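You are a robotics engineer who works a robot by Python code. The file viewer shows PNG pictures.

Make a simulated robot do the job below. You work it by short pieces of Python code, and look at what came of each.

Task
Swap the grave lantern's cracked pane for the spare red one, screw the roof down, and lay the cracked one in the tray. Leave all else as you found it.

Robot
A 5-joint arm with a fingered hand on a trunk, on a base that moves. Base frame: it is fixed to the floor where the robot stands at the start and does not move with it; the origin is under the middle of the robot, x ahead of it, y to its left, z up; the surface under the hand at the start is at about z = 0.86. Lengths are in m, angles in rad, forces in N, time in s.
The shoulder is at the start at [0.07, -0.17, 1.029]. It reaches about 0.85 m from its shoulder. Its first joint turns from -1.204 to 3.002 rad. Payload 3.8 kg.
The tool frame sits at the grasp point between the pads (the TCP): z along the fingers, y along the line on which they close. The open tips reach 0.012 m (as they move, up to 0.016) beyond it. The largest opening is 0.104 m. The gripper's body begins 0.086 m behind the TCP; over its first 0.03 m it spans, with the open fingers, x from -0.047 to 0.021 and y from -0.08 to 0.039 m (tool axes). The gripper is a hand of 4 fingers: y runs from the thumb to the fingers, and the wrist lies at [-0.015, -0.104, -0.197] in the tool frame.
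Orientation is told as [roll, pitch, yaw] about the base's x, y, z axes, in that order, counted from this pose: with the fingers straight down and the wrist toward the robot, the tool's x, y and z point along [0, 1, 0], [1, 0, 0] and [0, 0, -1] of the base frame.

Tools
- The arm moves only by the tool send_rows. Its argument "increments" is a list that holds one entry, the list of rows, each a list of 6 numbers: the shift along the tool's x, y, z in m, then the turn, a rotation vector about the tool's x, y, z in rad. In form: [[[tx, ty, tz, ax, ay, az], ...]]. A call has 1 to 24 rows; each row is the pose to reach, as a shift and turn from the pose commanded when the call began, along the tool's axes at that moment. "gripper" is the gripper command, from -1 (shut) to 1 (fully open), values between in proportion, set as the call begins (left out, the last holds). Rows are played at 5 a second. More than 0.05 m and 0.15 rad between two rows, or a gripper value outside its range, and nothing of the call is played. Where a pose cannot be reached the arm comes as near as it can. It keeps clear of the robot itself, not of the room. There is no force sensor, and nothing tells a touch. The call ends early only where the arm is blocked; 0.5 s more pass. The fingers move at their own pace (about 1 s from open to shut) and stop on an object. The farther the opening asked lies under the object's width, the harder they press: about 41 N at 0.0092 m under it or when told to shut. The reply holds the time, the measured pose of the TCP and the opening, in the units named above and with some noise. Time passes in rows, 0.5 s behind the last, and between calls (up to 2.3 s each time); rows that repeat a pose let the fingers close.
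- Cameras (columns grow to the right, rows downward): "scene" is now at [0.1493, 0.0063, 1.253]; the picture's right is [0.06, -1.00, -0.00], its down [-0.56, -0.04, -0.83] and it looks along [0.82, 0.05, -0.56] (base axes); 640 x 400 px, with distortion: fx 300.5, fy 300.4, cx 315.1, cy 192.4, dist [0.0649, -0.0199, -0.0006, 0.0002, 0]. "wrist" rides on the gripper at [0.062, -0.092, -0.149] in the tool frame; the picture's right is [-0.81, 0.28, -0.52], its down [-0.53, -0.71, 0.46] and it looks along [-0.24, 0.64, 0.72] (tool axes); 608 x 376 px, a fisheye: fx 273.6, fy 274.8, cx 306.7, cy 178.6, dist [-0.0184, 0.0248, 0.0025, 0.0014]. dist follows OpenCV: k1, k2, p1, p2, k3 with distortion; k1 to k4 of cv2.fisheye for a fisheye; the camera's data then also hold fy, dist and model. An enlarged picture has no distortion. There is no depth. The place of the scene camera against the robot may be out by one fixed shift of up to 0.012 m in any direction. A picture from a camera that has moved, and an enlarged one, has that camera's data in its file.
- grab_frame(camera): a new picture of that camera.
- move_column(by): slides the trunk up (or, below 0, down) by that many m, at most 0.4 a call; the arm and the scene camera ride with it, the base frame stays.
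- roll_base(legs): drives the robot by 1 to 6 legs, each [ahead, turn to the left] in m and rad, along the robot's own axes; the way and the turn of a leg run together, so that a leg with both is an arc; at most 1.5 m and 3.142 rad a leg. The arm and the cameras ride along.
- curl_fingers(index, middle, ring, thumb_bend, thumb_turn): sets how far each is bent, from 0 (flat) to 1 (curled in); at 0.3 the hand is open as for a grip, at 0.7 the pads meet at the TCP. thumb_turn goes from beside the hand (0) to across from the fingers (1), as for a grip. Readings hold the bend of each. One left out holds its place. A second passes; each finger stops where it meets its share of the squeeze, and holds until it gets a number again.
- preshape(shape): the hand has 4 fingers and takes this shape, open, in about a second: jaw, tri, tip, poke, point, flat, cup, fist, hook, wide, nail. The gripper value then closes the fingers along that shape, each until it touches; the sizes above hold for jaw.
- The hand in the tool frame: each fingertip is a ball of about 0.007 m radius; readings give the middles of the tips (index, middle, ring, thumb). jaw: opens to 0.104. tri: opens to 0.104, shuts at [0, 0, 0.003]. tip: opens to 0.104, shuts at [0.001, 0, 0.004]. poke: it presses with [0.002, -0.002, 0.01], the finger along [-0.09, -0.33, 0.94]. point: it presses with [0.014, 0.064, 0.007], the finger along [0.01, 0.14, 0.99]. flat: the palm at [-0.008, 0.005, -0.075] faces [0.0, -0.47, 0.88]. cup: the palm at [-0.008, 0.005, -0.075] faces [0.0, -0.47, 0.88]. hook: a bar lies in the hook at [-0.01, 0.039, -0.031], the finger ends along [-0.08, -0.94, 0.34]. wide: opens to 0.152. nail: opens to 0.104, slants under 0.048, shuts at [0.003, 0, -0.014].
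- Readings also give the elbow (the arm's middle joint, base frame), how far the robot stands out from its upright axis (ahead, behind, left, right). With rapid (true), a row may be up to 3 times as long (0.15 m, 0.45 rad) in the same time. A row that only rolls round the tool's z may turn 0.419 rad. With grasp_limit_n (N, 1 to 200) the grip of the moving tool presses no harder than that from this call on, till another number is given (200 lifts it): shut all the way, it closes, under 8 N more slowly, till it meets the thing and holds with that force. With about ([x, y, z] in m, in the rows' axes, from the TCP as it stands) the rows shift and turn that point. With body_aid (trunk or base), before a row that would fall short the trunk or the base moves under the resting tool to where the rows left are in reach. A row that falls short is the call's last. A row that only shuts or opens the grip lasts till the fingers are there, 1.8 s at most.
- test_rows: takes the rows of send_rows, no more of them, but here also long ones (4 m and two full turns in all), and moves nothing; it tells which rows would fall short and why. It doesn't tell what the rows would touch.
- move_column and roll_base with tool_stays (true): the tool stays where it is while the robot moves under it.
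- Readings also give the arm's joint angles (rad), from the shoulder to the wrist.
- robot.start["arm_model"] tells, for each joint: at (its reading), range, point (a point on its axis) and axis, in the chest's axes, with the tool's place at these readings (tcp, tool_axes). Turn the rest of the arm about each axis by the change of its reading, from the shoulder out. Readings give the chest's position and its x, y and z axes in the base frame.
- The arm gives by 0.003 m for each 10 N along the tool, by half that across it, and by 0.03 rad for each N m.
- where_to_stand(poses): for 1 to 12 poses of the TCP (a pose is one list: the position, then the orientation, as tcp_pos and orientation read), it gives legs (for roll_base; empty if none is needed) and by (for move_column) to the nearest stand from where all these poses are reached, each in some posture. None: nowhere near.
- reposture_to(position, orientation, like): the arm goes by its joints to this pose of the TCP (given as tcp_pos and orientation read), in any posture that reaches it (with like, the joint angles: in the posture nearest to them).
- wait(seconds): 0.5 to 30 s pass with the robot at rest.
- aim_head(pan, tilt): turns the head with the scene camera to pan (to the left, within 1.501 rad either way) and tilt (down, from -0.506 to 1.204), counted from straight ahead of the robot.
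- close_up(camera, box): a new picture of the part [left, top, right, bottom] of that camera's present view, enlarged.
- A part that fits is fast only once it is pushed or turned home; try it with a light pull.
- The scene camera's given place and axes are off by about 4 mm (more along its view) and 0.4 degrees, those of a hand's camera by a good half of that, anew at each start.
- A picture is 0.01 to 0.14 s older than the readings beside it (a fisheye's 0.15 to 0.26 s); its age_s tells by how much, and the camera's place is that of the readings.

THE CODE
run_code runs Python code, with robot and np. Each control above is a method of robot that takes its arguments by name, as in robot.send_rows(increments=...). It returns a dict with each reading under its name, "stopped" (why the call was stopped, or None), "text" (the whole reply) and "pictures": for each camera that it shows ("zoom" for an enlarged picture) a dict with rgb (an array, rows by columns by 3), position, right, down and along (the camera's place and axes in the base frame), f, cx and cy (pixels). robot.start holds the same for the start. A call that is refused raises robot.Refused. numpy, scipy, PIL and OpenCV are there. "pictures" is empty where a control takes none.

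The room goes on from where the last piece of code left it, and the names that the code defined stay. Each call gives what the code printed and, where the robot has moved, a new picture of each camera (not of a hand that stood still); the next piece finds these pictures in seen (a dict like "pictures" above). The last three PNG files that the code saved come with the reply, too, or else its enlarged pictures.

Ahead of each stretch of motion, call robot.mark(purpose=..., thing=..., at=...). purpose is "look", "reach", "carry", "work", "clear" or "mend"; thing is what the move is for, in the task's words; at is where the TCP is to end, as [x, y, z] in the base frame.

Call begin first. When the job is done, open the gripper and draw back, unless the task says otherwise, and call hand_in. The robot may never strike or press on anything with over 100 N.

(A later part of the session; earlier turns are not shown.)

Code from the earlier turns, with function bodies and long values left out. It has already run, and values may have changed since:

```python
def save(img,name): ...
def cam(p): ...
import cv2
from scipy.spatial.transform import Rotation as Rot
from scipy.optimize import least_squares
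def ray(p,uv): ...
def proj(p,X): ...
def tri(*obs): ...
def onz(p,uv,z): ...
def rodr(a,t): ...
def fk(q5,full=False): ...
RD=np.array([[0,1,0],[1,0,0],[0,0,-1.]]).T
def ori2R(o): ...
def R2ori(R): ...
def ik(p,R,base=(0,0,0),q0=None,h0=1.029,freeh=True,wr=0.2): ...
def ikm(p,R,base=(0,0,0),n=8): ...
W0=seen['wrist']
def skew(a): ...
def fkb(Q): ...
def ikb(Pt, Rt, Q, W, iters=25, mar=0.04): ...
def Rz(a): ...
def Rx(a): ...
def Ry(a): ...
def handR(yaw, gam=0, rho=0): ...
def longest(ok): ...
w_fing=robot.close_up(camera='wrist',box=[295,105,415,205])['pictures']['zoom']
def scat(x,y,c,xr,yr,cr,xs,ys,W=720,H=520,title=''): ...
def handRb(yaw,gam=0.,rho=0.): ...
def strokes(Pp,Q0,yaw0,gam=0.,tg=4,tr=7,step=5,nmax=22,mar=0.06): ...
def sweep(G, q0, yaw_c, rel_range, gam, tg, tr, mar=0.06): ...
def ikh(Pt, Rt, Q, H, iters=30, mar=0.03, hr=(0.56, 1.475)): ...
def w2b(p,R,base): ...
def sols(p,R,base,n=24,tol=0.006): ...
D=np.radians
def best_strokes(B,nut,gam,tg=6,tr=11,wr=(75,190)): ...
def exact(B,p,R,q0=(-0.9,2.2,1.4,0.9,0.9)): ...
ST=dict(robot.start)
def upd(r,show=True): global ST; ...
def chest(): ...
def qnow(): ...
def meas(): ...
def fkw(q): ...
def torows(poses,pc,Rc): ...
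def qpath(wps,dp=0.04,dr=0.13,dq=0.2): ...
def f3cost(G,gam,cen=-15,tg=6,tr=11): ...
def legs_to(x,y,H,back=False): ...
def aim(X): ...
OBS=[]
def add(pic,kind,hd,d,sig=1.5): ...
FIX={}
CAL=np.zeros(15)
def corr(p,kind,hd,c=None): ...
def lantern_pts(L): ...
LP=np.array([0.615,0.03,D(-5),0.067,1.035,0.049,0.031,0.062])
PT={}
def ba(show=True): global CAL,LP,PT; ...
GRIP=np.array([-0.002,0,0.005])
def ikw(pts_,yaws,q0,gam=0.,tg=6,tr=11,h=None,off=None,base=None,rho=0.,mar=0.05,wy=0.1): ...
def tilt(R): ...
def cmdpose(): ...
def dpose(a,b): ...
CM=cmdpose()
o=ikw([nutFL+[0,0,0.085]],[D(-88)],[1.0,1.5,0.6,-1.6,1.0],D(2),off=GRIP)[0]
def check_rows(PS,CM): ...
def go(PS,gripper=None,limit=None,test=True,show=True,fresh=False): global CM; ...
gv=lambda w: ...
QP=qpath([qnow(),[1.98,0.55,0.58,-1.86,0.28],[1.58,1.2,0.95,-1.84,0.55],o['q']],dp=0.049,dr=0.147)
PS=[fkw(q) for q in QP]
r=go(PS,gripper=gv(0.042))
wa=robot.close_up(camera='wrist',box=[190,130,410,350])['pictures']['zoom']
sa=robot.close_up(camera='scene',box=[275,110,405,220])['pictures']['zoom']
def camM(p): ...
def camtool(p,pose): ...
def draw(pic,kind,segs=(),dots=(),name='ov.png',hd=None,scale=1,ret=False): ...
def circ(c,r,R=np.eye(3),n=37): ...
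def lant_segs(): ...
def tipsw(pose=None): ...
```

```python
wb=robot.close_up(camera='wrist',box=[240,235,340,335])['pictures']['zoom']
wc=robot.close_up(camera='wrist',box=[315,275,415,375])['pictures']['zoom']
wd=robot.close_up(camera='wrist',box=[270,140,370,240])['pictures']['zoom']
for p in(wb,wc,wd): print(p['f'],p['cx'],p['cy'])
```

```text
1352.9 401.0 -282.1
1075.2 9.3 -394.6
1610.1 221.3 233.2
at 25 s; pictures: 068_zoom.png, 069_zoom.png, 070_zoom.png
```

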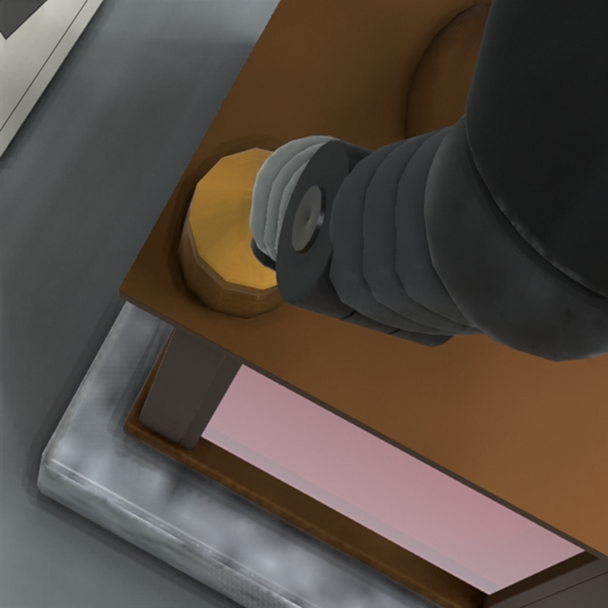

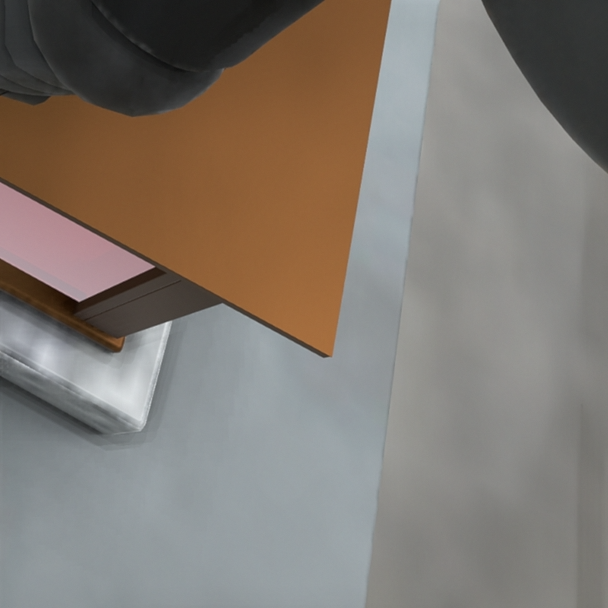

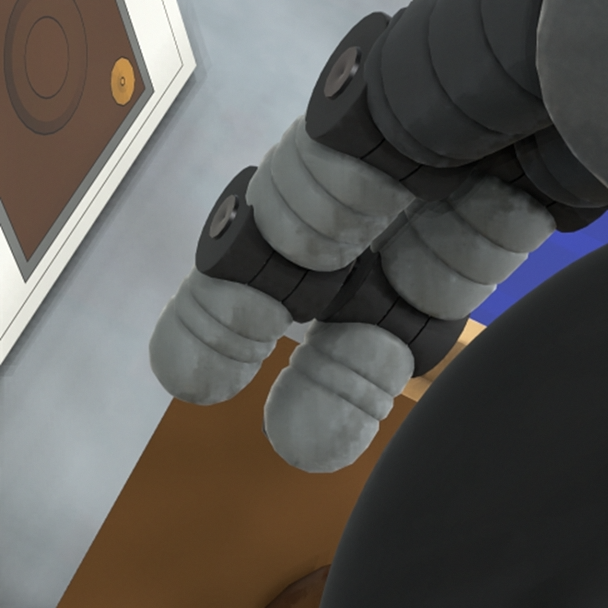

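```python
MR0=(Rot.from_rotvec([[-0.5806,0.8418,2.4865],[-0.5838,0.8449,2.487]]).mean()).as_matrix();MP0=np.array([0.062,-0.093,-0.1485])
VIEWS={0:(np.array([0.5982,0.0036,1.2626]),RD)};LOG=[]
def newview():
    g=robot.grab_frame(camera='wrist')['pictures']['wrist'];M=camM(g);Rc=M@MR0.T;pc=g['position']-Rc@MP0
    m=meas();f=fkw(qnow());LOG.append(dict(cam=(pc,Rc),meas=m,fk=f,cmd=CM))
    ps=[pc,m[0],f[0],CM[0]];Rs=[Rc,m[1],f[1],CM[1]]
    k=len(VIEWS);VIEWS[k]=(np.average(ps,0,[1,0.5,0.5,1]),Rot.from_matrix(Rs).mean([1,1,1,0.3]).as_matrix())
    print('view',k,'cam-cmd',dpose((pc,Rc),CM),'meas-cmd',dpose(m,CM),'fk-cmd',dpose(f,CM));return k
v1=newview()
OBS=[(o[0],o[1],(0 if o[1]=='w' else o[2]),o[3],o[4],o[5]) for o in OBS]   # for wrist pictures the third entry is the view's number
add(wb,'w',v1,{'FL':(120,290)});add(wc,'w',v1,{'NL':(333,355)});add(wd,'w',v1,{'FR':(282,337)},3)
TIPS=[(cam(wd),np.array([0.0091,0.0279,0.0043]),np.array([205,351.])),(cam(wd),np.array([-0.0088,0.0275,0.0027]),np.array([321,416.])),
      (cam(w_fing),np.array([-0.0111,0.0585,0.0037]),np.array([192,433.])),(cam(w_fing),np.array([0.0067,0.058,0.0028]),np.array([111,385.]))]
DV={}
def mount(c): return MP0+MR0@c[9:12],MR0@Rot.from_rotvec(c[12:15]).as_matrix()
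def wcam(p,pose,c=None):
    mp,mR=mount(CAL if c is None else c);M=pose[1]@mR;q=dict(p);q.pop('rgb',None)
    q.update(position=pose[0]+pose[1]@mp,right=M[:,0],down=M[:,1],along=M[:,2]);return q
def vpose(k,d=None):
    d=DV.get(k,np.zeros(6)) if d is None else d
    return VIEWS[k][0]+d[:3],Rot.from_rotvec(d[3:]).as_matrix()@VIEWS[k][1]
_corr_s=corr
def corr(p,kind,hd,c=None):
    return _corr_s(p,kind,hd,c) if kind=='s' else wcam(p,vpose(hd),c)
I3=(np.zeros(3),np.eye(3))
def ba(show=True,showpts=True):
    global CAL,LP,PT,DV
    ln=lantern_pts(LP);names=sorted({o[3] for o in OBS if o[3] not in ln and o[3] not in FIX and sum(p[3]==o[3] for p in OBS)>1})
    ob=[o for o in OBS if o[3] in ln or o[3] in FIX or o[3] in names]
    vs=sorted({o[2] for o in ob if o[1]=='w'});n0=23+3*len(names)
    x0=np.r_[CAL,LP,np.concatenate([PT[n] if n in PT else tri(*[(corr(o[0],o[1],o[2]),o[4]) for o in OBS if o[3]==n])[0] for n in names]),np.concatenate([DV.get(k,np.zeros(6)) for k in vs])]
    sg=np.r_[0.003,0.003,0.005,[D(0.35)]*3,[0.007]*3,0.002,0.002,0.003,[D(0.25)]*3];sv=np.tile([0.0006]*3+[D(0.1)]*3,len(vs))
    def f(x):
        Pn=lantern_pts(x[15:23]);Pn.update(FIX);Pn.update({n:x[23+3*i:26+3*i] for i,n in enumerate(names)})
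        vp={k:vpose(k,x[n0+6*i:n0+6*i+6]) for i,k in enumerate(vs)}
        r=[];cache={}
        for pic,kind,hd,n,uv,s in ob:
            key=(tuple(pic['position']),pic['cx'],pic['cy'])
            if key not in cache: cache[key]=_corr_s(pic,kind,hd,x[:15]) if kind=='s' else wcam(pic,vp[hd],x[:15])
            q=cache[key];dist=np.linalg.norm(Pn[n]-q['position']);se=np.hypot(s,pic['f']*(0.0006 if kind=='s' else 0.00015)/dist)
            r.append((proj(q,Pn[n])[0]-uv)/se)
        for pic,tp,uv in TIPS: r.append((proj(wcam(pic,I3,x[:15]),tp)[0]-uv)/4.)
        return np.r_[np.concatenate(r),x[:15]/sg,x[n0:]/sv]
    s=least_squares(f,x0,x_scale=0.001,loss='soft_l1',f_scale=2);x=s.x;CAL=x[:15];LP=x[15:23]
    DV={k:x[n0+6*i:n0+6*i+6] for i,k in enumerate(vs)}
    PT=lantern_pts(LP);PT.update({n:x[23+3*i:26+3*i] for i,n in enumerate(names)})
    if show:
        sd=np.sqrt(np.diag(np.linalg.inv(s.jac.T@s.jac)))
        print('rms',np.sqrt(np.mean(s.fun**2)),'cal s',CAL[:3],np.degrees(CAL[3:6]),CAL[6:9],'w',CAL[9:12],np.degrees(CAL[12:15]),'sd',sd[9:12]);print('L',LP,np.degrees(LP[2]),'sd',sd[15:23])
        print({k:(v[:3]*1000).round(1) for k,v in DV.items()})
        if showpts:
            for n in PT: print(n,PT[n])
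        rr_=s.fun[:2*len(ob)].reshape(-1,2);print([(o[3],o[1],r.round(1)) for o,r in zip(ob,rr_) if np.abs(r).max()>2]);print('tips',s.fun[2*len(ob):2*len(ob)+2*len(TIPS)].round(1))
ba()
draw(wa,'w',lant_segs(),tipsw(vpose(v1))+[PT['finFL']],scale=1.5,hd=v1)
```

```text
view 1 cam-cmd (array([ 0.0007, -0.0009, -0.0005]), array([-0.16,  0.03, -0.05])) meas-cmd (array([ 0.0026, -0.0015, -0.0009]), array([-0.21,  0.06,  0.07])) fk-cmd (array([ 0.0003, -0.0011, -0.0003]), array([-0.1 ,  0.01,  0.03]))
rms 1.916586666463703 cal s [ 0.0032 -0.0002  0.0052] [-0.0453  0.0274 -0.087 ] [-0.0013 -0.0047 -0.0027] w [-0.0002 -0.0023  0.0021] [-0.051  -0.1322  0.0268] sd [0.0007 0.0007 0.0017]
L [ 0.6221  0.0281 -0.0982  0.0676  1.0281  0.0504  0.0287  0.06  ] -5.627361359573703 sd [0.0008 0.0006 0.0037 0.0003 0.0009 0.0003 0.0006 0.0007]
{0: array([ 0.1, -0.7,  0.2]), 1: array([-0. ,  0.2, -0. ])}
NL [0.5615 0.102  1.0281]
NR [ 0.5483 -0.0325  1.0281]
FR [ 0.6828 -0.0458  1.0281]
FL [0.696  0.0887 1.0281]
finFL [0.6773 0.0733 1.0568]
finNR [ 0.567  -0.0171  1.0568]
chim [0.6221 0.0281 1.0881]
blueF [ 0.6098 -0.1912  0.9868]
blueN [ 0.5218 -0.1831  0.9879]
rackNL [ 0.5082 -0.1618  0.8624]
rackNR [ 0.4996 -0.2723  0.8644]
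redF [ 0.6048 -0.2517  0.9859]
redN [ 0.5169 -0.2438  0.9874]
[('rackNR', 'w', array([-2.5, -1. ])), ('FL', 'w', array([2.5, 0.4])), ('FR', 'w', array([-17.9,  -6.9]))]
tips [-0.4 -1.6  1.  -0.1 -1.1  1.6 -0.8 -0.3]
at 25 s; pictures: ov.png
```

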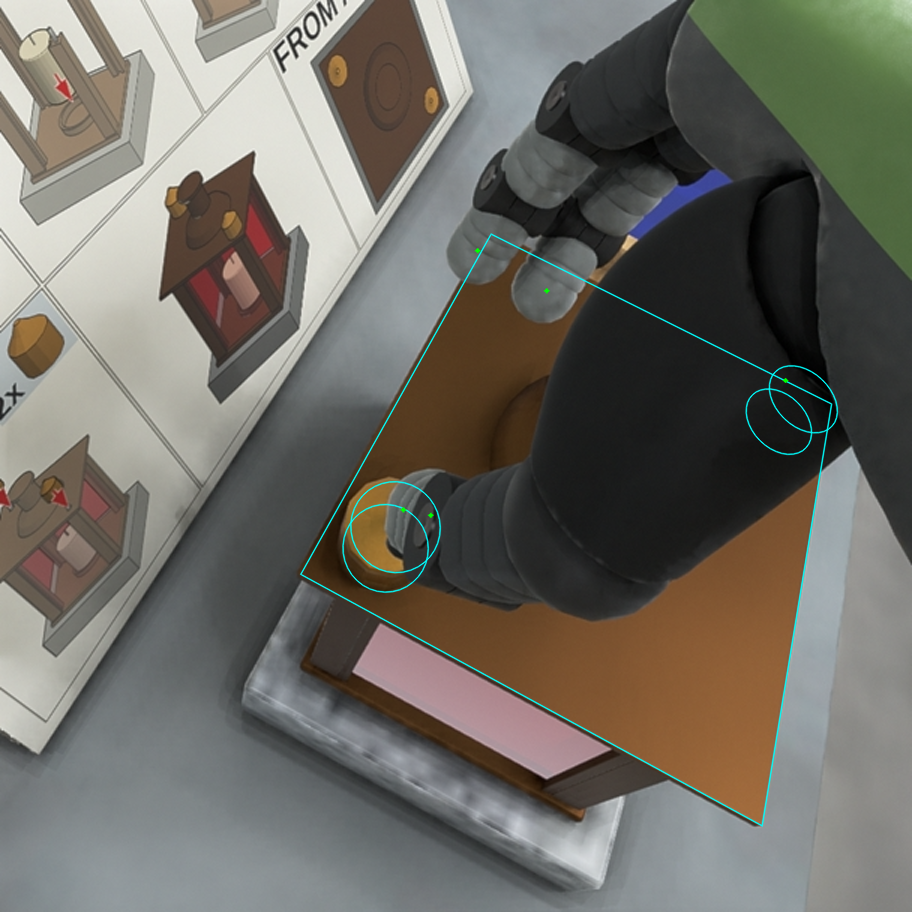

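```python
OBS=[o for o in OBS if not(o[1]=='w' and o[2]==v1 and o[3]=='FR')]
ba(showpts=False);print(PT['finFL'])
nutFL=np.r_[PT['finFL'][:2],LP[4]+0.012]
def line(p0,p1,y0,y1,n,ease=False):
    s=np.linspace(0,1,n+1)[1:]
    if ease: s=np.sin(s*np.pi/2)
    return [np.array(p0)+(np.array(p1)-np.array(p0))*t for t in s],[y0+(y1-y0)*t for t in s]
def gp(off=None): return CM[0]+CM[1]@(GRIP if off is None else off)
def yawnow(): return D(tilt(CM[1])[0])
def PSof(o): return [(a['p'],a['R']) for a in o]
pp,yy=line(gp(),nutFL+[0,0,0.028],yawnow(),D(-92),4,True)
o=ikw(pp,yy,qnow(),D(2),off=GRIP)
for a in o: print(a['p'],tilt(a['R']).round(1),a['q'].round(2),round(a['ep'],4))
r=go(PSof(o));v2=newview()
wa=robot.close_up(camera='wrist',box=[215,150,395,330])['pictures']['zoom']
wb=robot.close_up(camera='wrist',box=[245,215,345,315])['pictures']['zoom']
draw(wa,'w',lant_segs(),tipsw(vpose(v2))+[PT['finFL']],hd=v2);save(wb['rgb'],'b.png')
```

```text
rms 0.6970454820388945 cal s [ 0.0036 -0.0003  0.0051] [-0.0259  0.011  -0.1028] [-0.001  -0.0046 -0.0029] w [-0.0004 -0.0025  0.003 ] [-0.1211 -0.0682  0.0428] sd [0.0007 0.0007 0.0017]
L [ 0.6226  0.0279 -0.0964  0.0676  1.0282  0.0504  0.0286  0.06  ] -5.524141281080404 sd [0.0007 0.0006 0.0037 0.0003 0.0009 0.0003 0.0006 0.0007]
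{0: array([ 0.1, -0.6,  0.4]), 1: array([-0.1,  0.2, -0.3])}
[('finFL', 'w', array([ 0.4, -2.1])), ('rackNR', 'w', array([-2.5, -1. ]))]
tips [-0.5 -1.5  1.  -0.1 -1.1  1.5 -0.9 -0.5]
[0.6776 0.0732 1.0568]
[0.6752 0.0726 1.1092] [-90.3  -0.9  16. ] [ 1.15  1.55  0.8  -1.77  1.12] 0.0
[0.677  0.0729 1.0905] [-91.3  -0.3  13.8] [ 1.12  1.54  0.75 -1.76  1.14] 0.0
[0.6781 0.0731 1.0779] [-91.9   0.   12.6] [ 1.11  1.53  0.72 -1.76  1.15] 0.0
[0.6785 0.0732 1.0735] [-92.2   0.1  12.1] [ 1.1   1.52  0.71 -1.75  1.15] 0.0
t 26.8 tcp [0.6785, 0.0731, 1.0738] ori [ 12.    0.2 -92. ] w 0.0426 q [ 1.105  1.524  0.709 -1.752  1.148] chest [-0.0576, 0.5211, 1.1048] hd 49.77 stopped None
meas-cmd (array([ 0.    , -0.0001,  0.0003]), array([0.05, 0.12, 0.22])) tilt [-92.    0.2  12. ]
view 2 cam-cmd (array([-0.0004, -0.0011, -0.0001]), array([0.14, 0.15, 0.17])) meas-cmd (array([ 0.    , -0.0001,  0.0003]), array([0.05, 0.12, 0.22])) fk-cmd (array([-0.0002, -0.0002,  0.0003]), array([0.04, 0.06, 0.25]))
at 27 s; pictures: scene, wrist, ov.png, b.png
```

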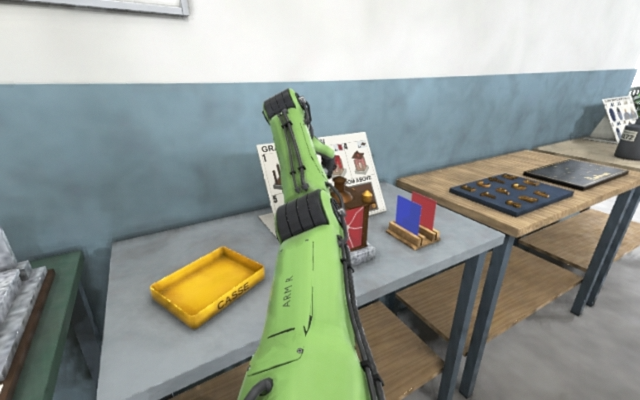

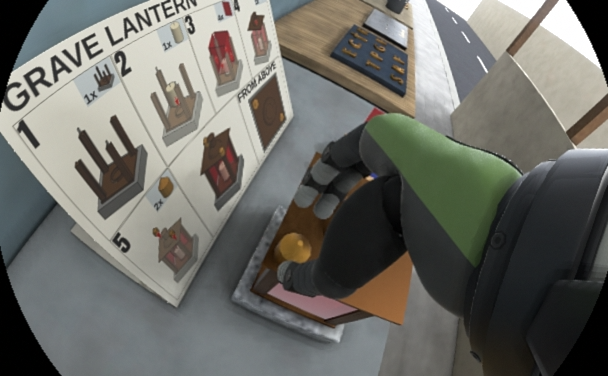

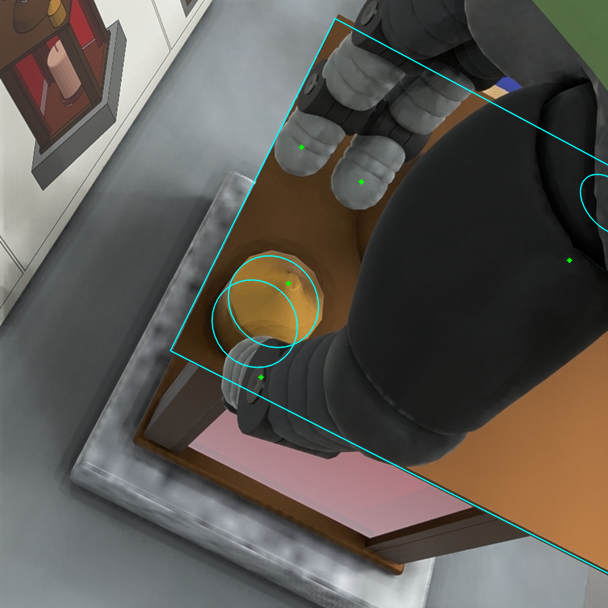

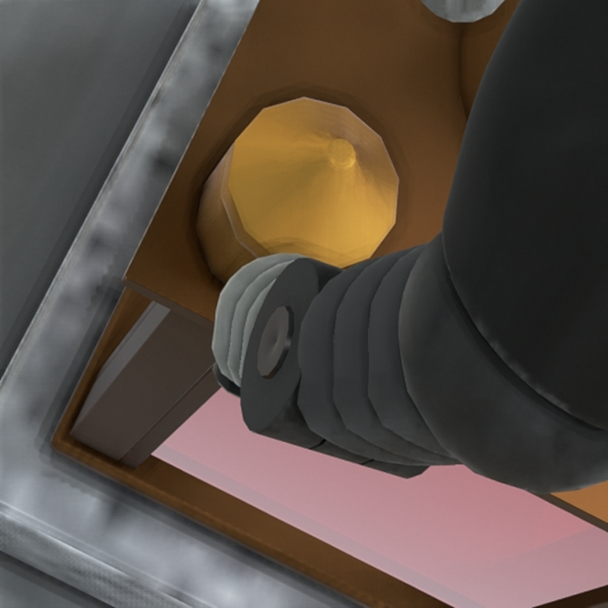

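```python
add(wb,'w',v2,{'FL':(123.5,275),'finFL':(343,151)},1.5)
add(wa,'w',v2,{'FR':(336,16)},2)
ba(showpts=False);print(PT['finFL'])
nutFL=np.r_[PT['finFL'][:2],LP[4]+0.012]
GRIP=np.array([0.0,0,0.0045])
pp,yy=line(gp(),nutFL,yawnow(),D(-92),3,True)
o=ikw(pp,yy,qnow(),D(2),off=GRIP)
r=go(PSof(o));
r=go([CM],gripper=-1,limit=30);print(r['bend'],r['fingertips']);v3=newview()
wb=robot.close_up(camera='wrist',box=[255,170,355,270])['pictures']['zoom']
print(np.array(tipsw()))
```

```text
rms 0.6777283380016786 cal s [ 0.0034 -0.0005  0.0047] [-0.0131  0.0339 -0.1112] [-0.0011 -0.0048 -0.0031] w [-0.0006 -0.0025  0.0027] [-0.14   -0.0189  0.0029] sd [0.0007 0.0007 0.0016]
L [ 0.6222  0.0277 -0.0962  0.0677  1.0286  0.0502  0.0287  0.06  ] -5.510621220634225 sd [0.0005 0.0006 0.0035 0.0003 0.0008 0.0003 0.0005 0.0007]
{0: array([ 0.1, -0.6,  0.4]), 1: array([-0.3, -0.1, -0.2]), 2: array([ 0.2,  0.4, -0.2])}
[('rackNR', 'w', array([-2.7, -1. ]))]
tips [-0.4 -1.6  1.  -0.2 -1.1  1.4 -0.8 -0.5]
[0.677  0.0729 1.0573]
t 27.9 tcp [0.6774, 0.0739, 1.0443] ori [  8.    1.  -92.2] w 0.0426 q [ 1.08   1.506  0.635 -1.737  1.136] chest [-0.0576, 0.5213, 1.1048] hd 49.78 stopped None
meas-cmd (array([ 0.001 ,  0.0011, -0.0007]), array([ 0.23,  0.03, -0.12])) tilt [-92.2   1.    8. ]
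t 29.4 tcp [0.6769, 0.0735, 1.0449] ori [  7.9   0.6 -92.2] w 0.0211 q [ 1.075  1.506  0.635 -1.737  1.14 ] chest [-0.0575, 0.5213, 1.1049] hd 49.77 stopped None
meas-cmd (array([ 0.0005,  0.0007, -0.0001]), array([-0.23,  0.11, -0.12])) tilt [-92.2   0.6   7.9]
[0.63, 0.65, 0.95, 0.59, 1.0] [[0.0097, 0.0153, 0.004], [-0.0087, 0.0127, 0.0035], [-0.0251, -0.0071, -0.0548], [-0.0008, -0.0209, 0.0029]]
view 3 cam-cmd (array([-0.0014, -0.0008,  0.0009]), array([-0.12,  0.05, -0.15])) meas-cmd (array([ 0.0005,  0.0007, -0.0001]), array([-0.23,  0.11, -0.12])) fk-cmd (array([-0.0004,  0.0002,  0.0001]), array([-0.08,  0.1 , -0.18]))
[[0.686  0.0572 1.0422]
 [0.6678 0.0605 1.0402]
 [0.6442 0.0804 1.0959]
 [0.6768 0.0938 1.0423]]
at 29 s; pictures: scene, wrist, 083_zoom.png
```

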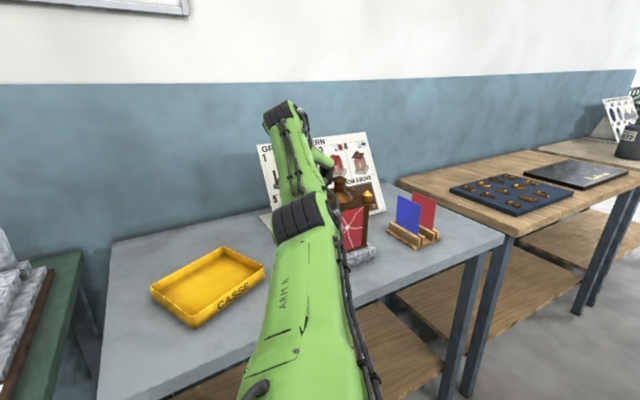

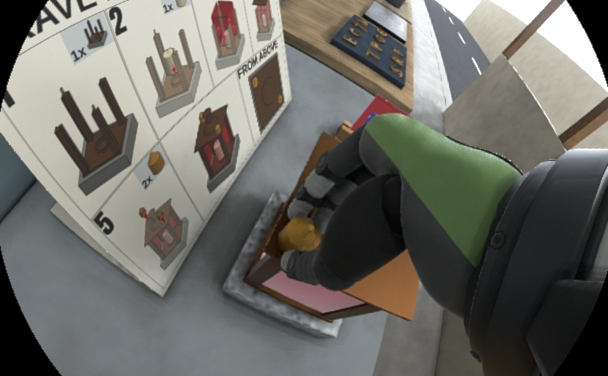

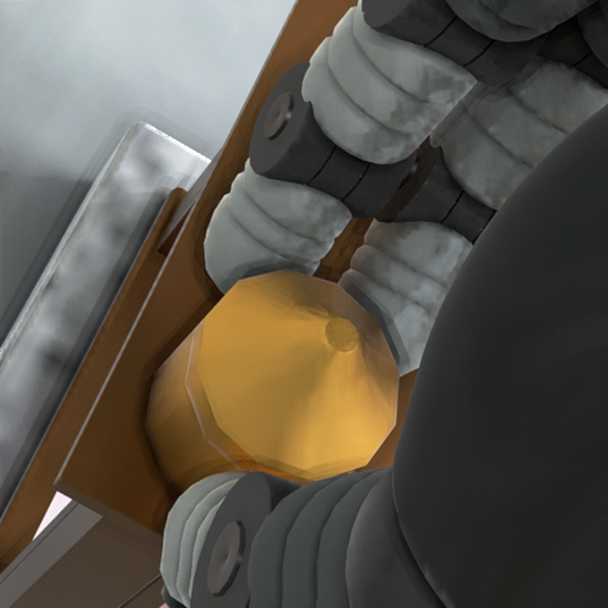

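```python
def circ3(t):
    P3=np.array([t[0],t[1],t[3]])[:,:2];A=2*(P3[1:]-P3[0]);b=(P3[1:]**2).sum(1)-(P3[0]**2).sum();c=np.linalg.solve(A,b);return c,np.linalg.norm(P3[0]-c)
print(circ3(ST['fingertips']))
print('world circle',circ3(tipsw(vpose(v3))))
q3=corr(cam(wb),'w',v3)
print('tip',onz(q3,(342,333),LP[4]+LP[6]),'FL',onz(q3,(54.5,480),LP[4]),PT['FL'])
def nut_segs(c,zb,ph=0,r=0.0127,hs=0.0185,ht=0.0287,R=np.eye(3)):
    t=ph+np.arange(13)*np.pi/6;ring=lambda r_,h:np.r_[c[:2],zb]+np.stack([r_*np.cos(t),r_*np.sin(t),0*t+h],1)@R.T
    return [ring(r,0),ring(r,hs),ring(0.002,ht)]
for uv in[(276,270),(338,282),(383,323),(398,376),(396,432),(365,469),(239,281),(205,317),(197,367),(216,421),(255,456)]:
    X=onz(q3,uv,LP[4]+0.019)-PT['finFL'];print(uv,X[:2],round(np.hypot(*X[:2]),4),round(np.degrees(np.arctan2(X[1],X[0])),1))
draw(wb,'w',nut_segs(PT['finFL'],LP[4])+lant_segs()[:1],tipsw(vpose(v3)),hd=v3)
```

```text
(array([ 0.0028, -0.0023]), np.float64(0.01892354738972449))
world circle (array([0.6794, 0.075 ]), np.float64(0.018920939297766108))
tip [0.6774 0.0734 1.0573] FL [0.6967 0.0894 1.0286] [0.6961 0.0886 1.0286]
(276, 270) [ 0.0071 -0.0092] 0.0116 -52.4
(338, 282) [-0.0005 -0.0113] 0.0113 -92.6
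(383, 323) [-0.0071 -0.0088] 0.0113 -129.1
(398, 376) [-0.0105 -0.0032] 0.011 -163.1
(396, 432) [-0.0119  0.0035] 0.0124 163.8
(365, 469) [-0.0094  0.0092] 0.0131 135.6
(239, 281) [ 0.0108 -0.0058] 0.0123 -28.2
(205, 317) [0.0132 0.0002] 0.0132 1.0
(197, 367) [0.0122 0.0062] 0.0137 27.0
(216, 421) [0.0083 0.0111] 0.0139 53.1
(255, 456) [0.0031 0.013 ] 0.0134 76.7
at 29 s; pictures: ov.png
```

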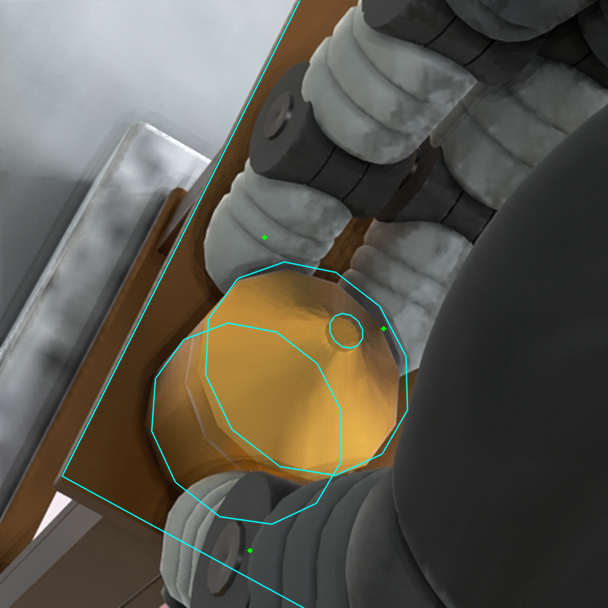

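```python
GRIP=np.array([0.0015,-0.0017,0.004]);ax=gp();print(ax)
robot.mark(purpose='work',thing='far roof finial',at=[float(v) for v in CM[0]])
def stroke(ax,y0,y1,dz=0.,q0=None,step=8.0,off=None,gam=2):
    n=int(np.ceil(abs(y1-y0)/step));pp,yy=line(ax,ax+[0,0,dz],D(y0),D(y1),n)
    return ikw(pp,yy,qnow() if q0 is None else q0,D(gam),off=GRIP if off is None else off)
o=stroke(ax,-92,-44,0.0003,step=7)
for a in o: print(a['p'],tilt(a['R']).round(1),a['q'].round(2),round(a['ep'],4))
r=go(PSof(o));print(r['bend'],r['fingertips'],circ3(r['fingertips']));v4=newview()
wa=robot.close_up(camera='wrist',box=[215,120,425,330])['pictures']['zoom']
wb=robot.close_up(camera='wrist',box=[255,185,355,285])['pictures']['zoom']
draw(wa,'w',lant_segs(),tipsw(vpose(v4))+[PT['finFL']],hd=v4);save(wb['rgb'],'b.png')
```

```text
[0.6785 0.0745 1.0413]
[0.6768 0.0726 1.0452] [-85.2   0.9   5.4] [ 1.11  1.51  0.62 -1.71  1.  ] 0.0
[0.6772 0.0724 1.0453] [-78.3   1.2   3. ] [ 1.15  1.51  0.62 -1.68  0.86] 0.0
[0.6776 0.0723 1.0454] [-71.4   1.7   0.9] [ 1.19  1.5   0.61 -1.65  0.72] 0.0
[0.678  0.0722 1.0454] [-64.6   2.4  -0.9] [ 1.24  1.5   0.6  -1.63  0.58] 0.0
[0.6784 0.0722 1.0455] [-57.7   3.2  -2.1] [ 1.3   1.5   0.58 -1.6   0.44] 0.0
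[0.6787 0.0721 1.0455] [-50.9   4.1  -2.5] [ 1.37  1.5   0.57 -1.58  0.3 ] 0.0
[0.679  0.0721 1.0455] [-44.1   4.8  -2.1] [ 1.45  1.5   0.55 -1.56  0.16] 0.0
t 31.3 tcp [0.6791, 0.0708, 1.0443] ori [ -2.3   4.6 -43.9] w 0.0134 q [ 1.45   1.499  0.546 -1.555  0.154] chest [-0.0573, 0.5207, 1.1044] hd 49.77 stopped None
meas-cmd (array([ 0.0001, -0.0013, -0.0012]), array([-0.32,  0.07,  0.19])) tilt [-43.9   4.6  -2.3]
[0.68, 0.68, 1.0, 0.6, 1.0] [[0.0088, 0.0119, 0.0035], [-0.0087, 0.01, 0.0031], [-0.025, -0.005, -0.0646], [-0.0007, -0.0187, 0.0027]] (array([ 0.0015, -0.0026]), np.float64(0.016237448260435675))
view 4 cam-cmd (array([-0.0001, -0.0024,  0.0002]), array([-0.34,  0.14,  0.21])) meas-cmd (array([ 0.0001, -0.0013, -0.0012]), array([-0.32,  0.07,  0.19])) fk-cmd (array([ 0.0007, -0.0014, -0.001 ]), array([-0.19,  0.01,  0.29]))
at 31 s; pictures: scene, wrist, ov.png, b.png
```

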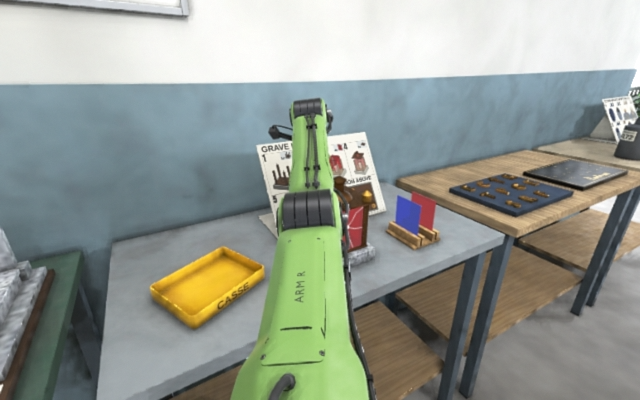

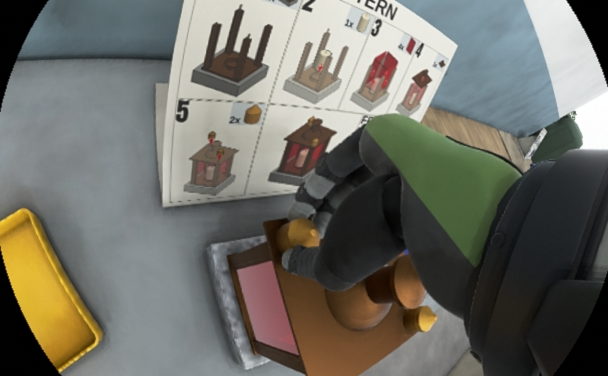

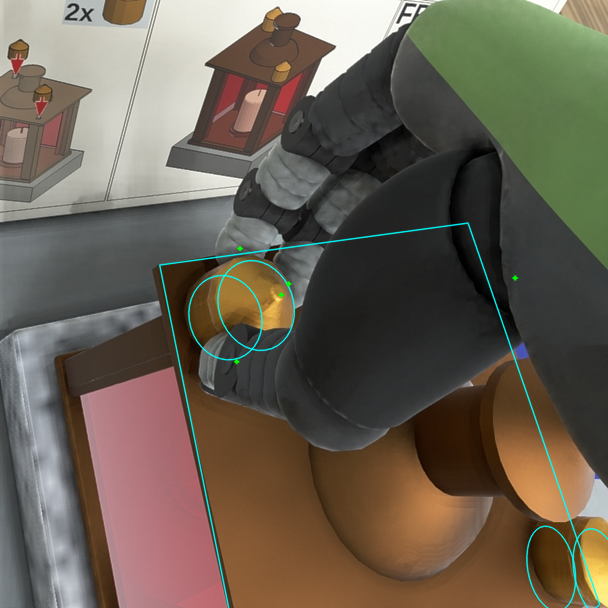

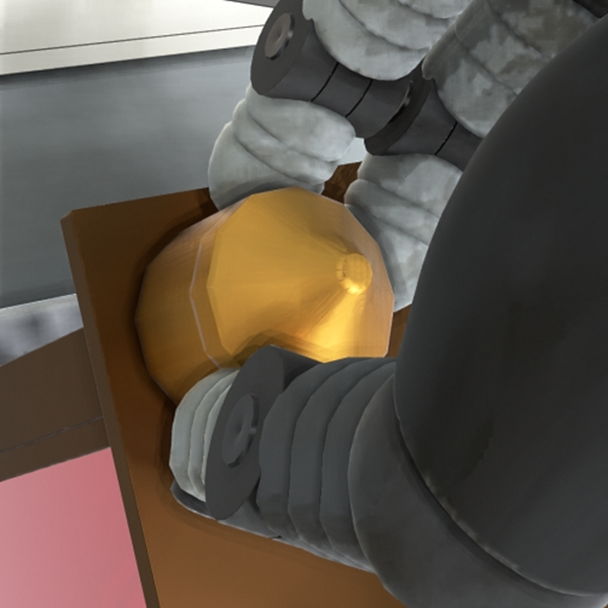

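```python
add(wb,'w',v4,{'FL':(72,210)},1.5);add(wa,'w',v4,{'chim':(572,432)},4)
wb4=wb
q4=corr(cam(wb),'w',v4)
print('tip',onz(q4,(356,273),LP[4]+LP[6]),'FL',onz(q4,(72,210),LP[4]),PT['FL'])
def phase(q,uvs,z):
    X=np.array([onz(q,uv,z)[:2] for uv in uvs]);A=np.c_[2*X,np.ones(len(X))];s=np.linalg.lstsq(A,(X**2).sum(1),rcond=None)[0];c=s[:2]
    a=np.degrees(np.arctan2(*(X-c).T[::-1]));print('centre',c,'r',np.sqrt(s[2]+c@c).round(4),a.round(0),'phase',(np.degrees(np.angle(np.exp(12j*np.radians(a)).mean()))/12%30).round(1))
phase(q3,[(276,270),(338,282),(383,323),(398,376),(396,432),(365,469),(239,281),(205,317),(197,367),(216,421),(255,456)],LP[4]+0.018)
phase(q4,[(295,187),(345,205),(381,245),(393,300),(250,195),(218,228),(206,285),(220,340)],LP[4]+0.018)
wc=robot.close_up(camera='wrist',box=[270,205,335,270])['pictures']['zoom']
we=robot.close_up(camera='wrist',box=[350,240,460,350])['pictures']['zoom']
```

```text
tip [0.6777 0.0734 1.0573] FL [0.6961 0.0893 1.0286] [0.6961 0.0886 1.0286]
centre [0.6773 0.0736] r 0.0125 [ -58.  -95. -128. -158.  170.  142.  -35.   -5.   23.   52.   78.] phase 23.0
centre [0.678  0.0734] r 0.0126 [ -16.  -49.  -79. -109.   13.   41.   72.  100.] phase 11.8
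at 31 s; pictures: 091_zoom.png, 092_zoom.png
```

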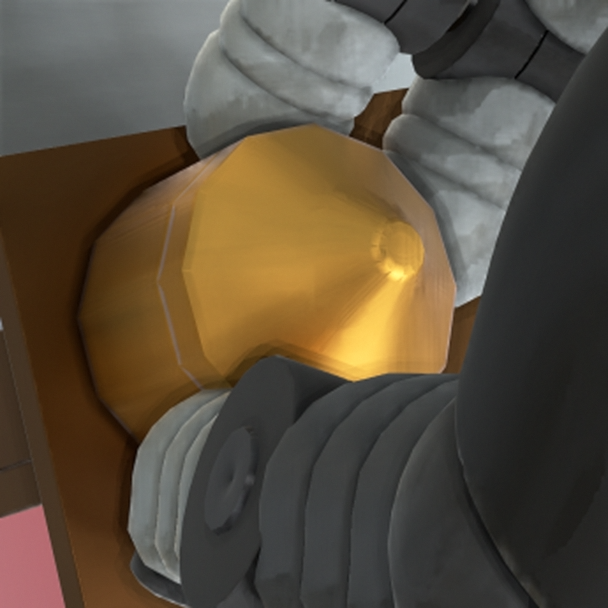

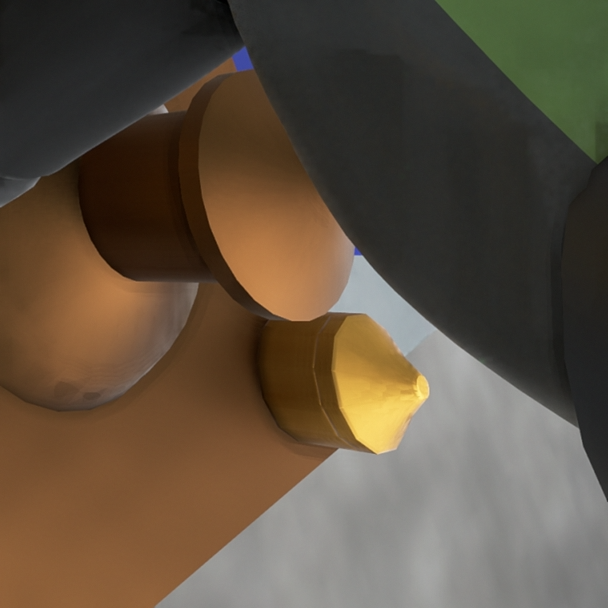

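```python
OBS=[o for o in OBS if not(o[1]=='w' and o[2]==v4 and o[3]=='chim')]
add(we,'w',v4,{'finNR':(424,387)},1.5)
ba(showpts=False);print(PT['finFL'])
ax=gp();print(ax)
o=stroke(ax,-44,8,0.0003,step=7.5)
r=go(PSof(o),limit=12);print(r['bend'],r['fingertips'],circ3(r['fingertips']));v5=newview()
wa=robot.close_up(camera='wrist',box=[195,130,425,360])['pictures']['zoom']
wb=robot.close_up(camera='wrist',box=[255,185,355,285])['pictures']['zoom']
sa=robot.close_up(camera='scene',box=[280,150,386,216])['pictures']['zoom']
draw(wa,'w',lant_segs(),tipsw(vpose(v5))+[PT['finFL']],hd=v5);save(wb['rgb'],'b.png');save(sa['rgb'],'c.png')
```

```text
rms 0.8915305167204385 cal s [ 0.0045 -0.0007  0.005 ] [ 0.0469 -0.0351 -0.0998] [-0.0008 -0.0042 -0.0037] w [-0.0003 -0.0025  0.0032] [-0.1626 -0.0822  0.2192] sd [0.0007 0.0007 0.0015]
L [ 0.6227  0.0278 -0.0937  0.0676  1.0284  0.0502  0.0294  0.0602] -5.370437324398887 sd [0.0005 0.0006 0.0035 0.0003 0.0008 0.0003 0.0005 0.0007]
{0: array([ 0.2, -0.9,  0.6]), 1: array([-0.4, -0.1, -0.2]), 2: array([ 0.3,  0.5, -0.2]), 4: array([-0.3,  0. , -0.2])}
[('finFL', 'w', array([ 0.2, -2.2])), ('rackNR', 'w', array([-2.3, -1. ])), ('finNR', 'w', array([-1.6,  4. ]))]
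tips [-0.6 -1.7  1.  -0.3 -1.1  1.2 -1.  -0.7]
[0.6774 0.0731 1.0578]
[0.6785 0.0745 1.0416]
t 33.3 tcp [0.6785, 0.0717, 1.045] ori [-7.3 -0.3  8.1] w 0.0181 q [ 1.984  1.492  0.461 -1.532 -0.916] chest [-0.0569, 0.5202, 1.1045] hd 49.75 stopped None
meas-cmd (array([-0.0018, -0.0021, -0.0011]), array([-0.  ,  0.07, -0.06])) tilt [ 8.1 -0.3 -7.3]
[0.66, 0.67, 1.0, 0.6, 1.0] [[0.0089, 0.0142, 0.0033], [-0.0094, 0.0118, 0.0038], [-0.0246, -0.0034, -0.0657], [-0.0007, -0.0179, 0.0018]] (array([ 0.0016, -0.0011]), np.float64(0.01695448055881372))
view 5 cam-cmd (array([-0.0011, -0.0017, -0.0007]), array([-0.12,  0.06,  0.02])) meas-cmd (array([-0.0018, -0.0021, -0.0011]), array([-0.  ,  0.07, -0.06])) fk-cmd (array([-0.0005, -0.0016, -0.0012]), array([0.05, 0.02, 0.06]))
at 33 s; pictures: scene, wrist, ov.png, b.png, c.png
```

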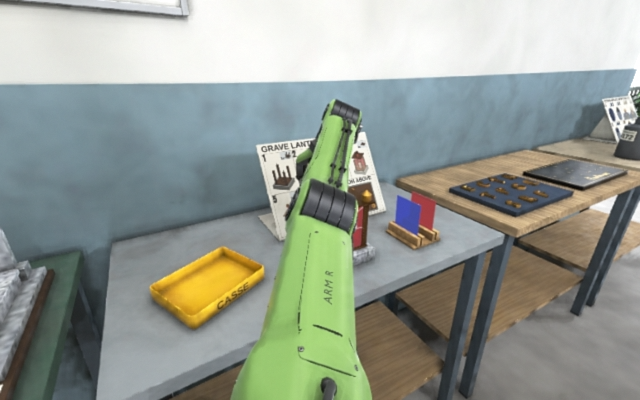

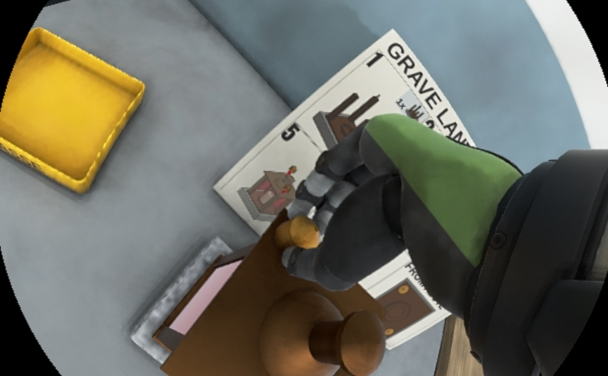

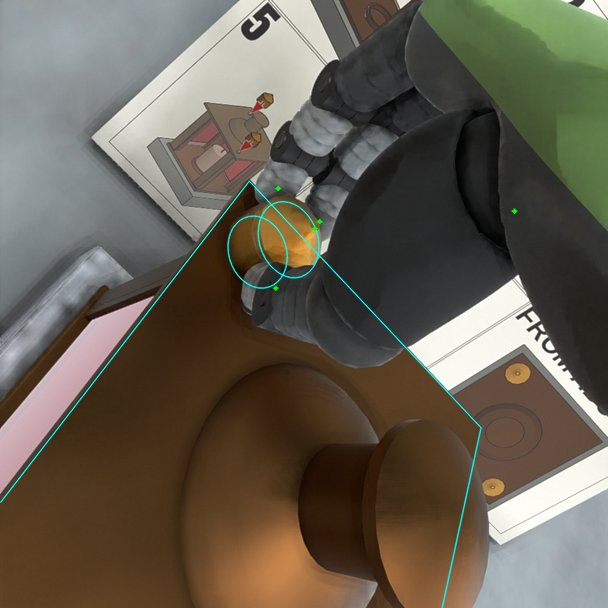

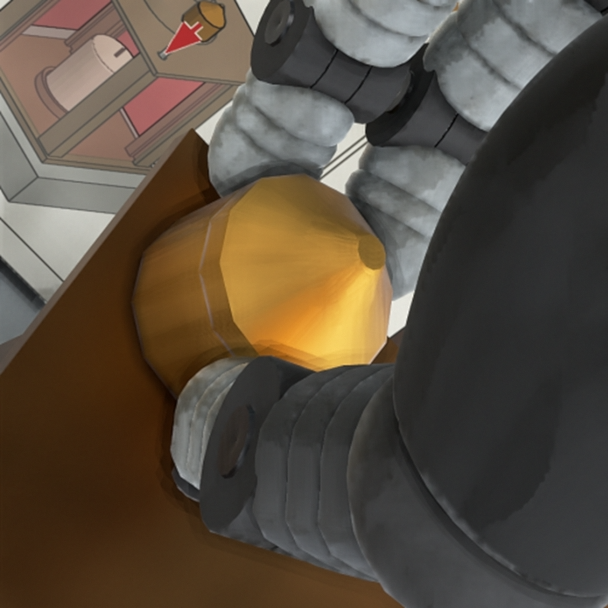

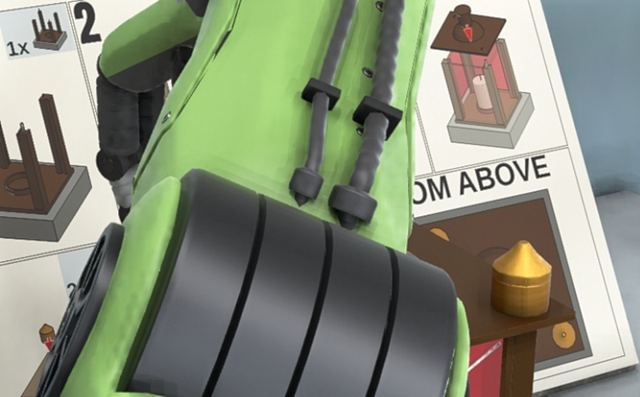

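```python
add(wb,'w',v5,{'FL':(192,128)},2)
ax=np.array([0.6774,0.0731,1.0412]);GRIP=np.array([0.001,-0.001,0.004])
o=stroke(ax,8,-92,0,step=7.7)
r=go([CM]+PSof(o),gripper=gv(0.038));print(r['bend'],r['fingertips']);v6=newview()
wb=robot.close_up(camera='wrist',box=[260,195,340,275])['pictures']['zoom']
draw(wb,'w',nut_segs(PT['finFL'],LP[4],D(3),r=0.0126,hs=0.018)+lant_segs()[:1],[],hd=v6);save(wb['rgb'],'b.png')
```

```text
t 37.4 tcp [0.6763, 0.0728, 1.0456] ori [  7.8   0.9 -92.1] w 0.0394 q [ 1.079  1.508  0.634 -1.738  1.134] chest [-0.0568, 0.5208, 1.104] hd 49.78 stopped None
meas-cmd (array([0.0005, 0.0007, 0.0006]), array([ 0.07, -0.07, -0.01])) tilt [-92.1   0.9   7.8]
[0.55, 0.56, 0.95, 0.54, 1.0] [[0.0081, 0.0256, 0.0039], [-0.0094, 0.026, 0.0039], [-0.0255, -0.0071, -0.0558], [0.0, -0.0287, 0.0031]]
view 6 cam-cmd (array([-0.001 , -0.0011,  0.0009]), array([ 0.13, -0.03, -0.15])) meas-cmd (array([0.0005, 0.0007, 0.0006]), array([ 0.07, -0.07, -0.01])) fk-cmd (array([-0.0001, -0.0002, -0.0004]), array([ 0.04, -0.08, -0.06]))
at 37 s; pictures: scene, wrist, ov.png, b.png
```

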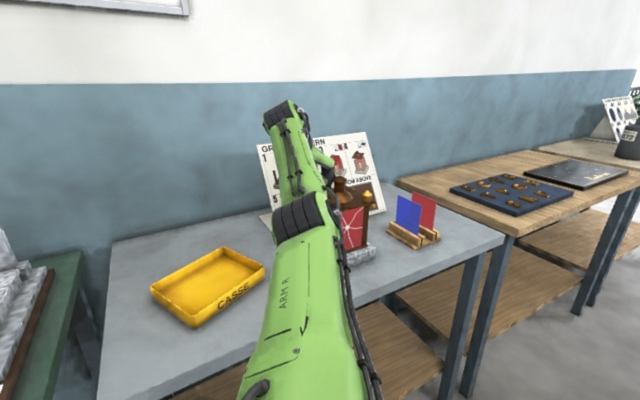

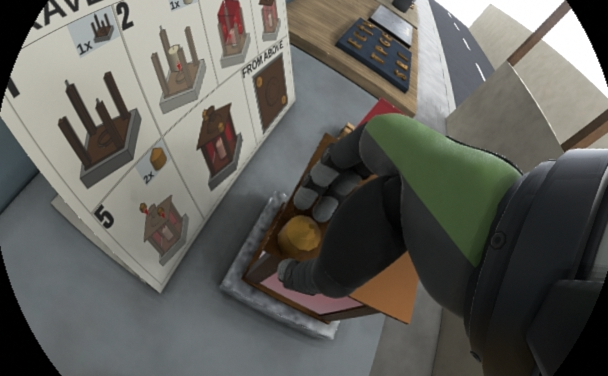

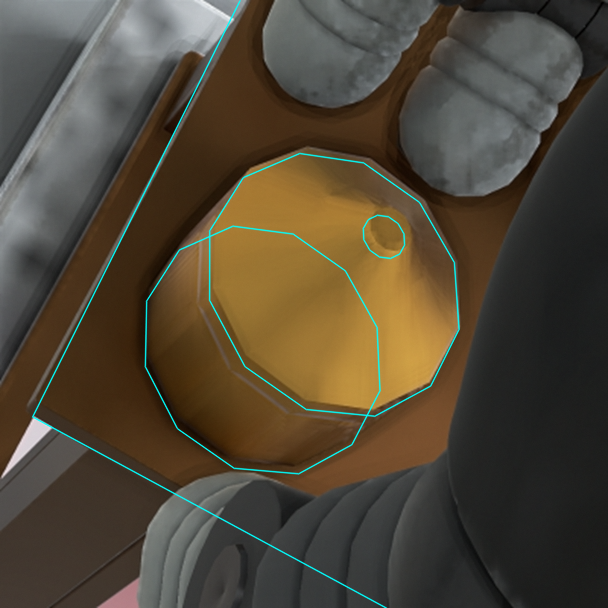

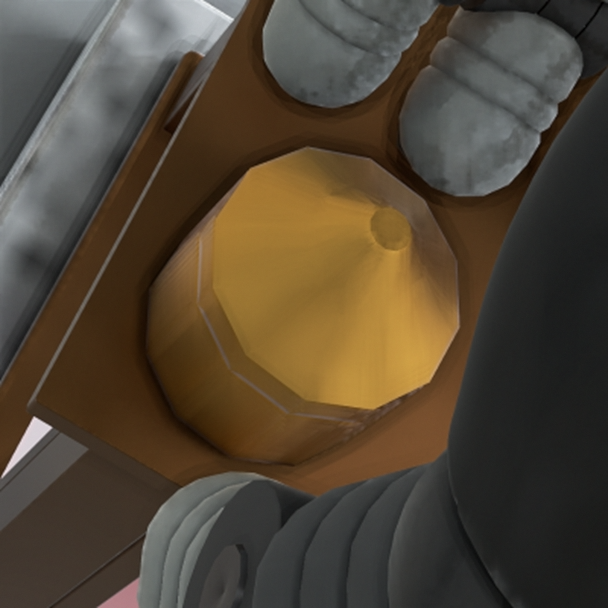

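```python
from scipy.ndimage import map_coordinates, gaussian_filter
def edgefit(pic,q,model,x0,scale,prior=None,rng_=(14,8,4,3),mask=None,minq=1.5,ns=None):
    """model(x)->(A,B) arrays of segment ends (n,3); fits x to the strongest colour edges near them"""
    im=gaussian_filter(pic['rgb'].astype(float),(1.0,1.0,0));Hh,Ww=im.shape[:2];x=np.array(x0,float);scale=np.array(scale,float)
    A,Bq=model(x);ln=np.linalg.norm(proj(q,A)-proj(q,Bq),axis=1);idx=[];tt=[]
    for i,l in enumerate(ln):
        n=int(np.clip(l/6,2,150));idx+=[i]*n;tt+=list((np.arange(n)+0.5)/n*0.9+0.05)
    idx=np.array(idx);tt=np.array(tt)[:,None]
    def pts2(x):
        A,Bq=model(x);return proj(q,A[idx]*(1-tt)+Bq[idx]*tt),proj(q,Bq)[idx]-proj(q,A)[idx]
    for R_ in rng_:
        u,d=pts2(x);nn=np.stack([-d[:,1],d[:,0]],1)/np.linalg.norm(d,axis=1)[:,None]
        s=np.arange(-R_-1,R_+1.01,0.25);U=u[:,None]+s[None,:,None]*nn[:,None]
        pr=np.stack([map_coordinates(im[...,c],[U[...,1],U[...,0]],order=1,mode='nearest') for c in range(3)],-1)
        g=np.linalg.norm(pr[:,8:]-pr[:,:-8],axis=2)/2;k=g.argmax(1);gm=g.max(1);tg_=u+s[4:-4][k][:,None]*nn
        ok=(gm>minq)&(u[:,0]>3)&(u[:,0]<Ww-4)&(u[:,1]>3)&(u[:,1]<Hh-4)&(k>0)&(k<g.shape[1]-1)
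        if mask is not None: ok&=mask(u)
        def f(z):
            r=((pts2(z*scale)[0]-tg_)*nn).sum(1)[ok]
            return r if prior is None else np.r_[r,(z*scale-np.array(x0))/np.array(prior)]
        so=least_squares(f,x/scale,loss='cauchy',f_scale=max(0.8,R_/5));x=so.x*scale
    r=np.abs(so.fun[:ok.sum()]);return x,(int((r<1.2).sum()),len(u))
def poly2seg(pl): return np.concatenate([p[:-1] for p in pl]),np.concatenate([p[1:] for p in pl])
def brass(im):
    h=cv2.cvtColor(im,cv2.COLOR_RGB2HSV);return (h[...,0]>=14)&(h[...,0]<=30)&(h[...,1]>110)
def nutfit(pic,v,c,zb,ph,show=None):
    q=corr(cam(pic),'w',v);best=None
    def model(x): return poly2seg(nut_segs(x[:2],zb,x[2],r=0.0126,hs=0.018)[1:2])
    for p0 in ph:
        x,sc=edgefit(pic,q,model,[c[0],c[1],p0],[1e-4,1e-4,0.01],rng_=(16,10,6,3))
        if best is None or sc[0]>best[1][0]: best=(x,sc)
    return best
def rooffit(pic,v):
    q=corr(cam(pic),'w',v)
    def model(x):
        c=np.array([PT[k] for k in('NL','NR','FR','FL','NL')])+[x[0],x[1],0];return poly2seg([c])
    return edgefit(pic,q,model,[0,0],[1e-4,1e-4],rng_=(16,8,4,3))
wb6=wb
print(nutfit(wb6,v6,PT['finFL'],LP[4],[D(3)]),rooffit(wb6,v6))
print(nutfit(wb4,v4,PT['finFL'],LP[4],[D(12)]),rooffit(wb4,v4))
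q6=corr(cam(wb6),'w',v6);print(onz(q6,(390,229),1.0573),onz(q6,(28,408),LP[4]),onz(q6,(33,400),LP[4]),ray(q6,(390,229))[1],ray(q3,(342,333))[1])
```

```text
(array([0.6773, 0.0723, 0.024 ]), (108, 129)) (array([-0.    , -0.0011]), (30, 600))
(array([0.6777, 0.0735, 0.2071]), (70, 102)) (array([0.0001, 0.002 ]), (48, 571))
[0.677  0.0723 1.0573] [0.6969 0.0882 1.0284] [0.6968 0.0873 1.0284] [-0.2551 -0.4905 -0.8333] [-0.2553 -0.4938 -0.8312]
at 37 s; pictures: none, as the robot has not moved
```

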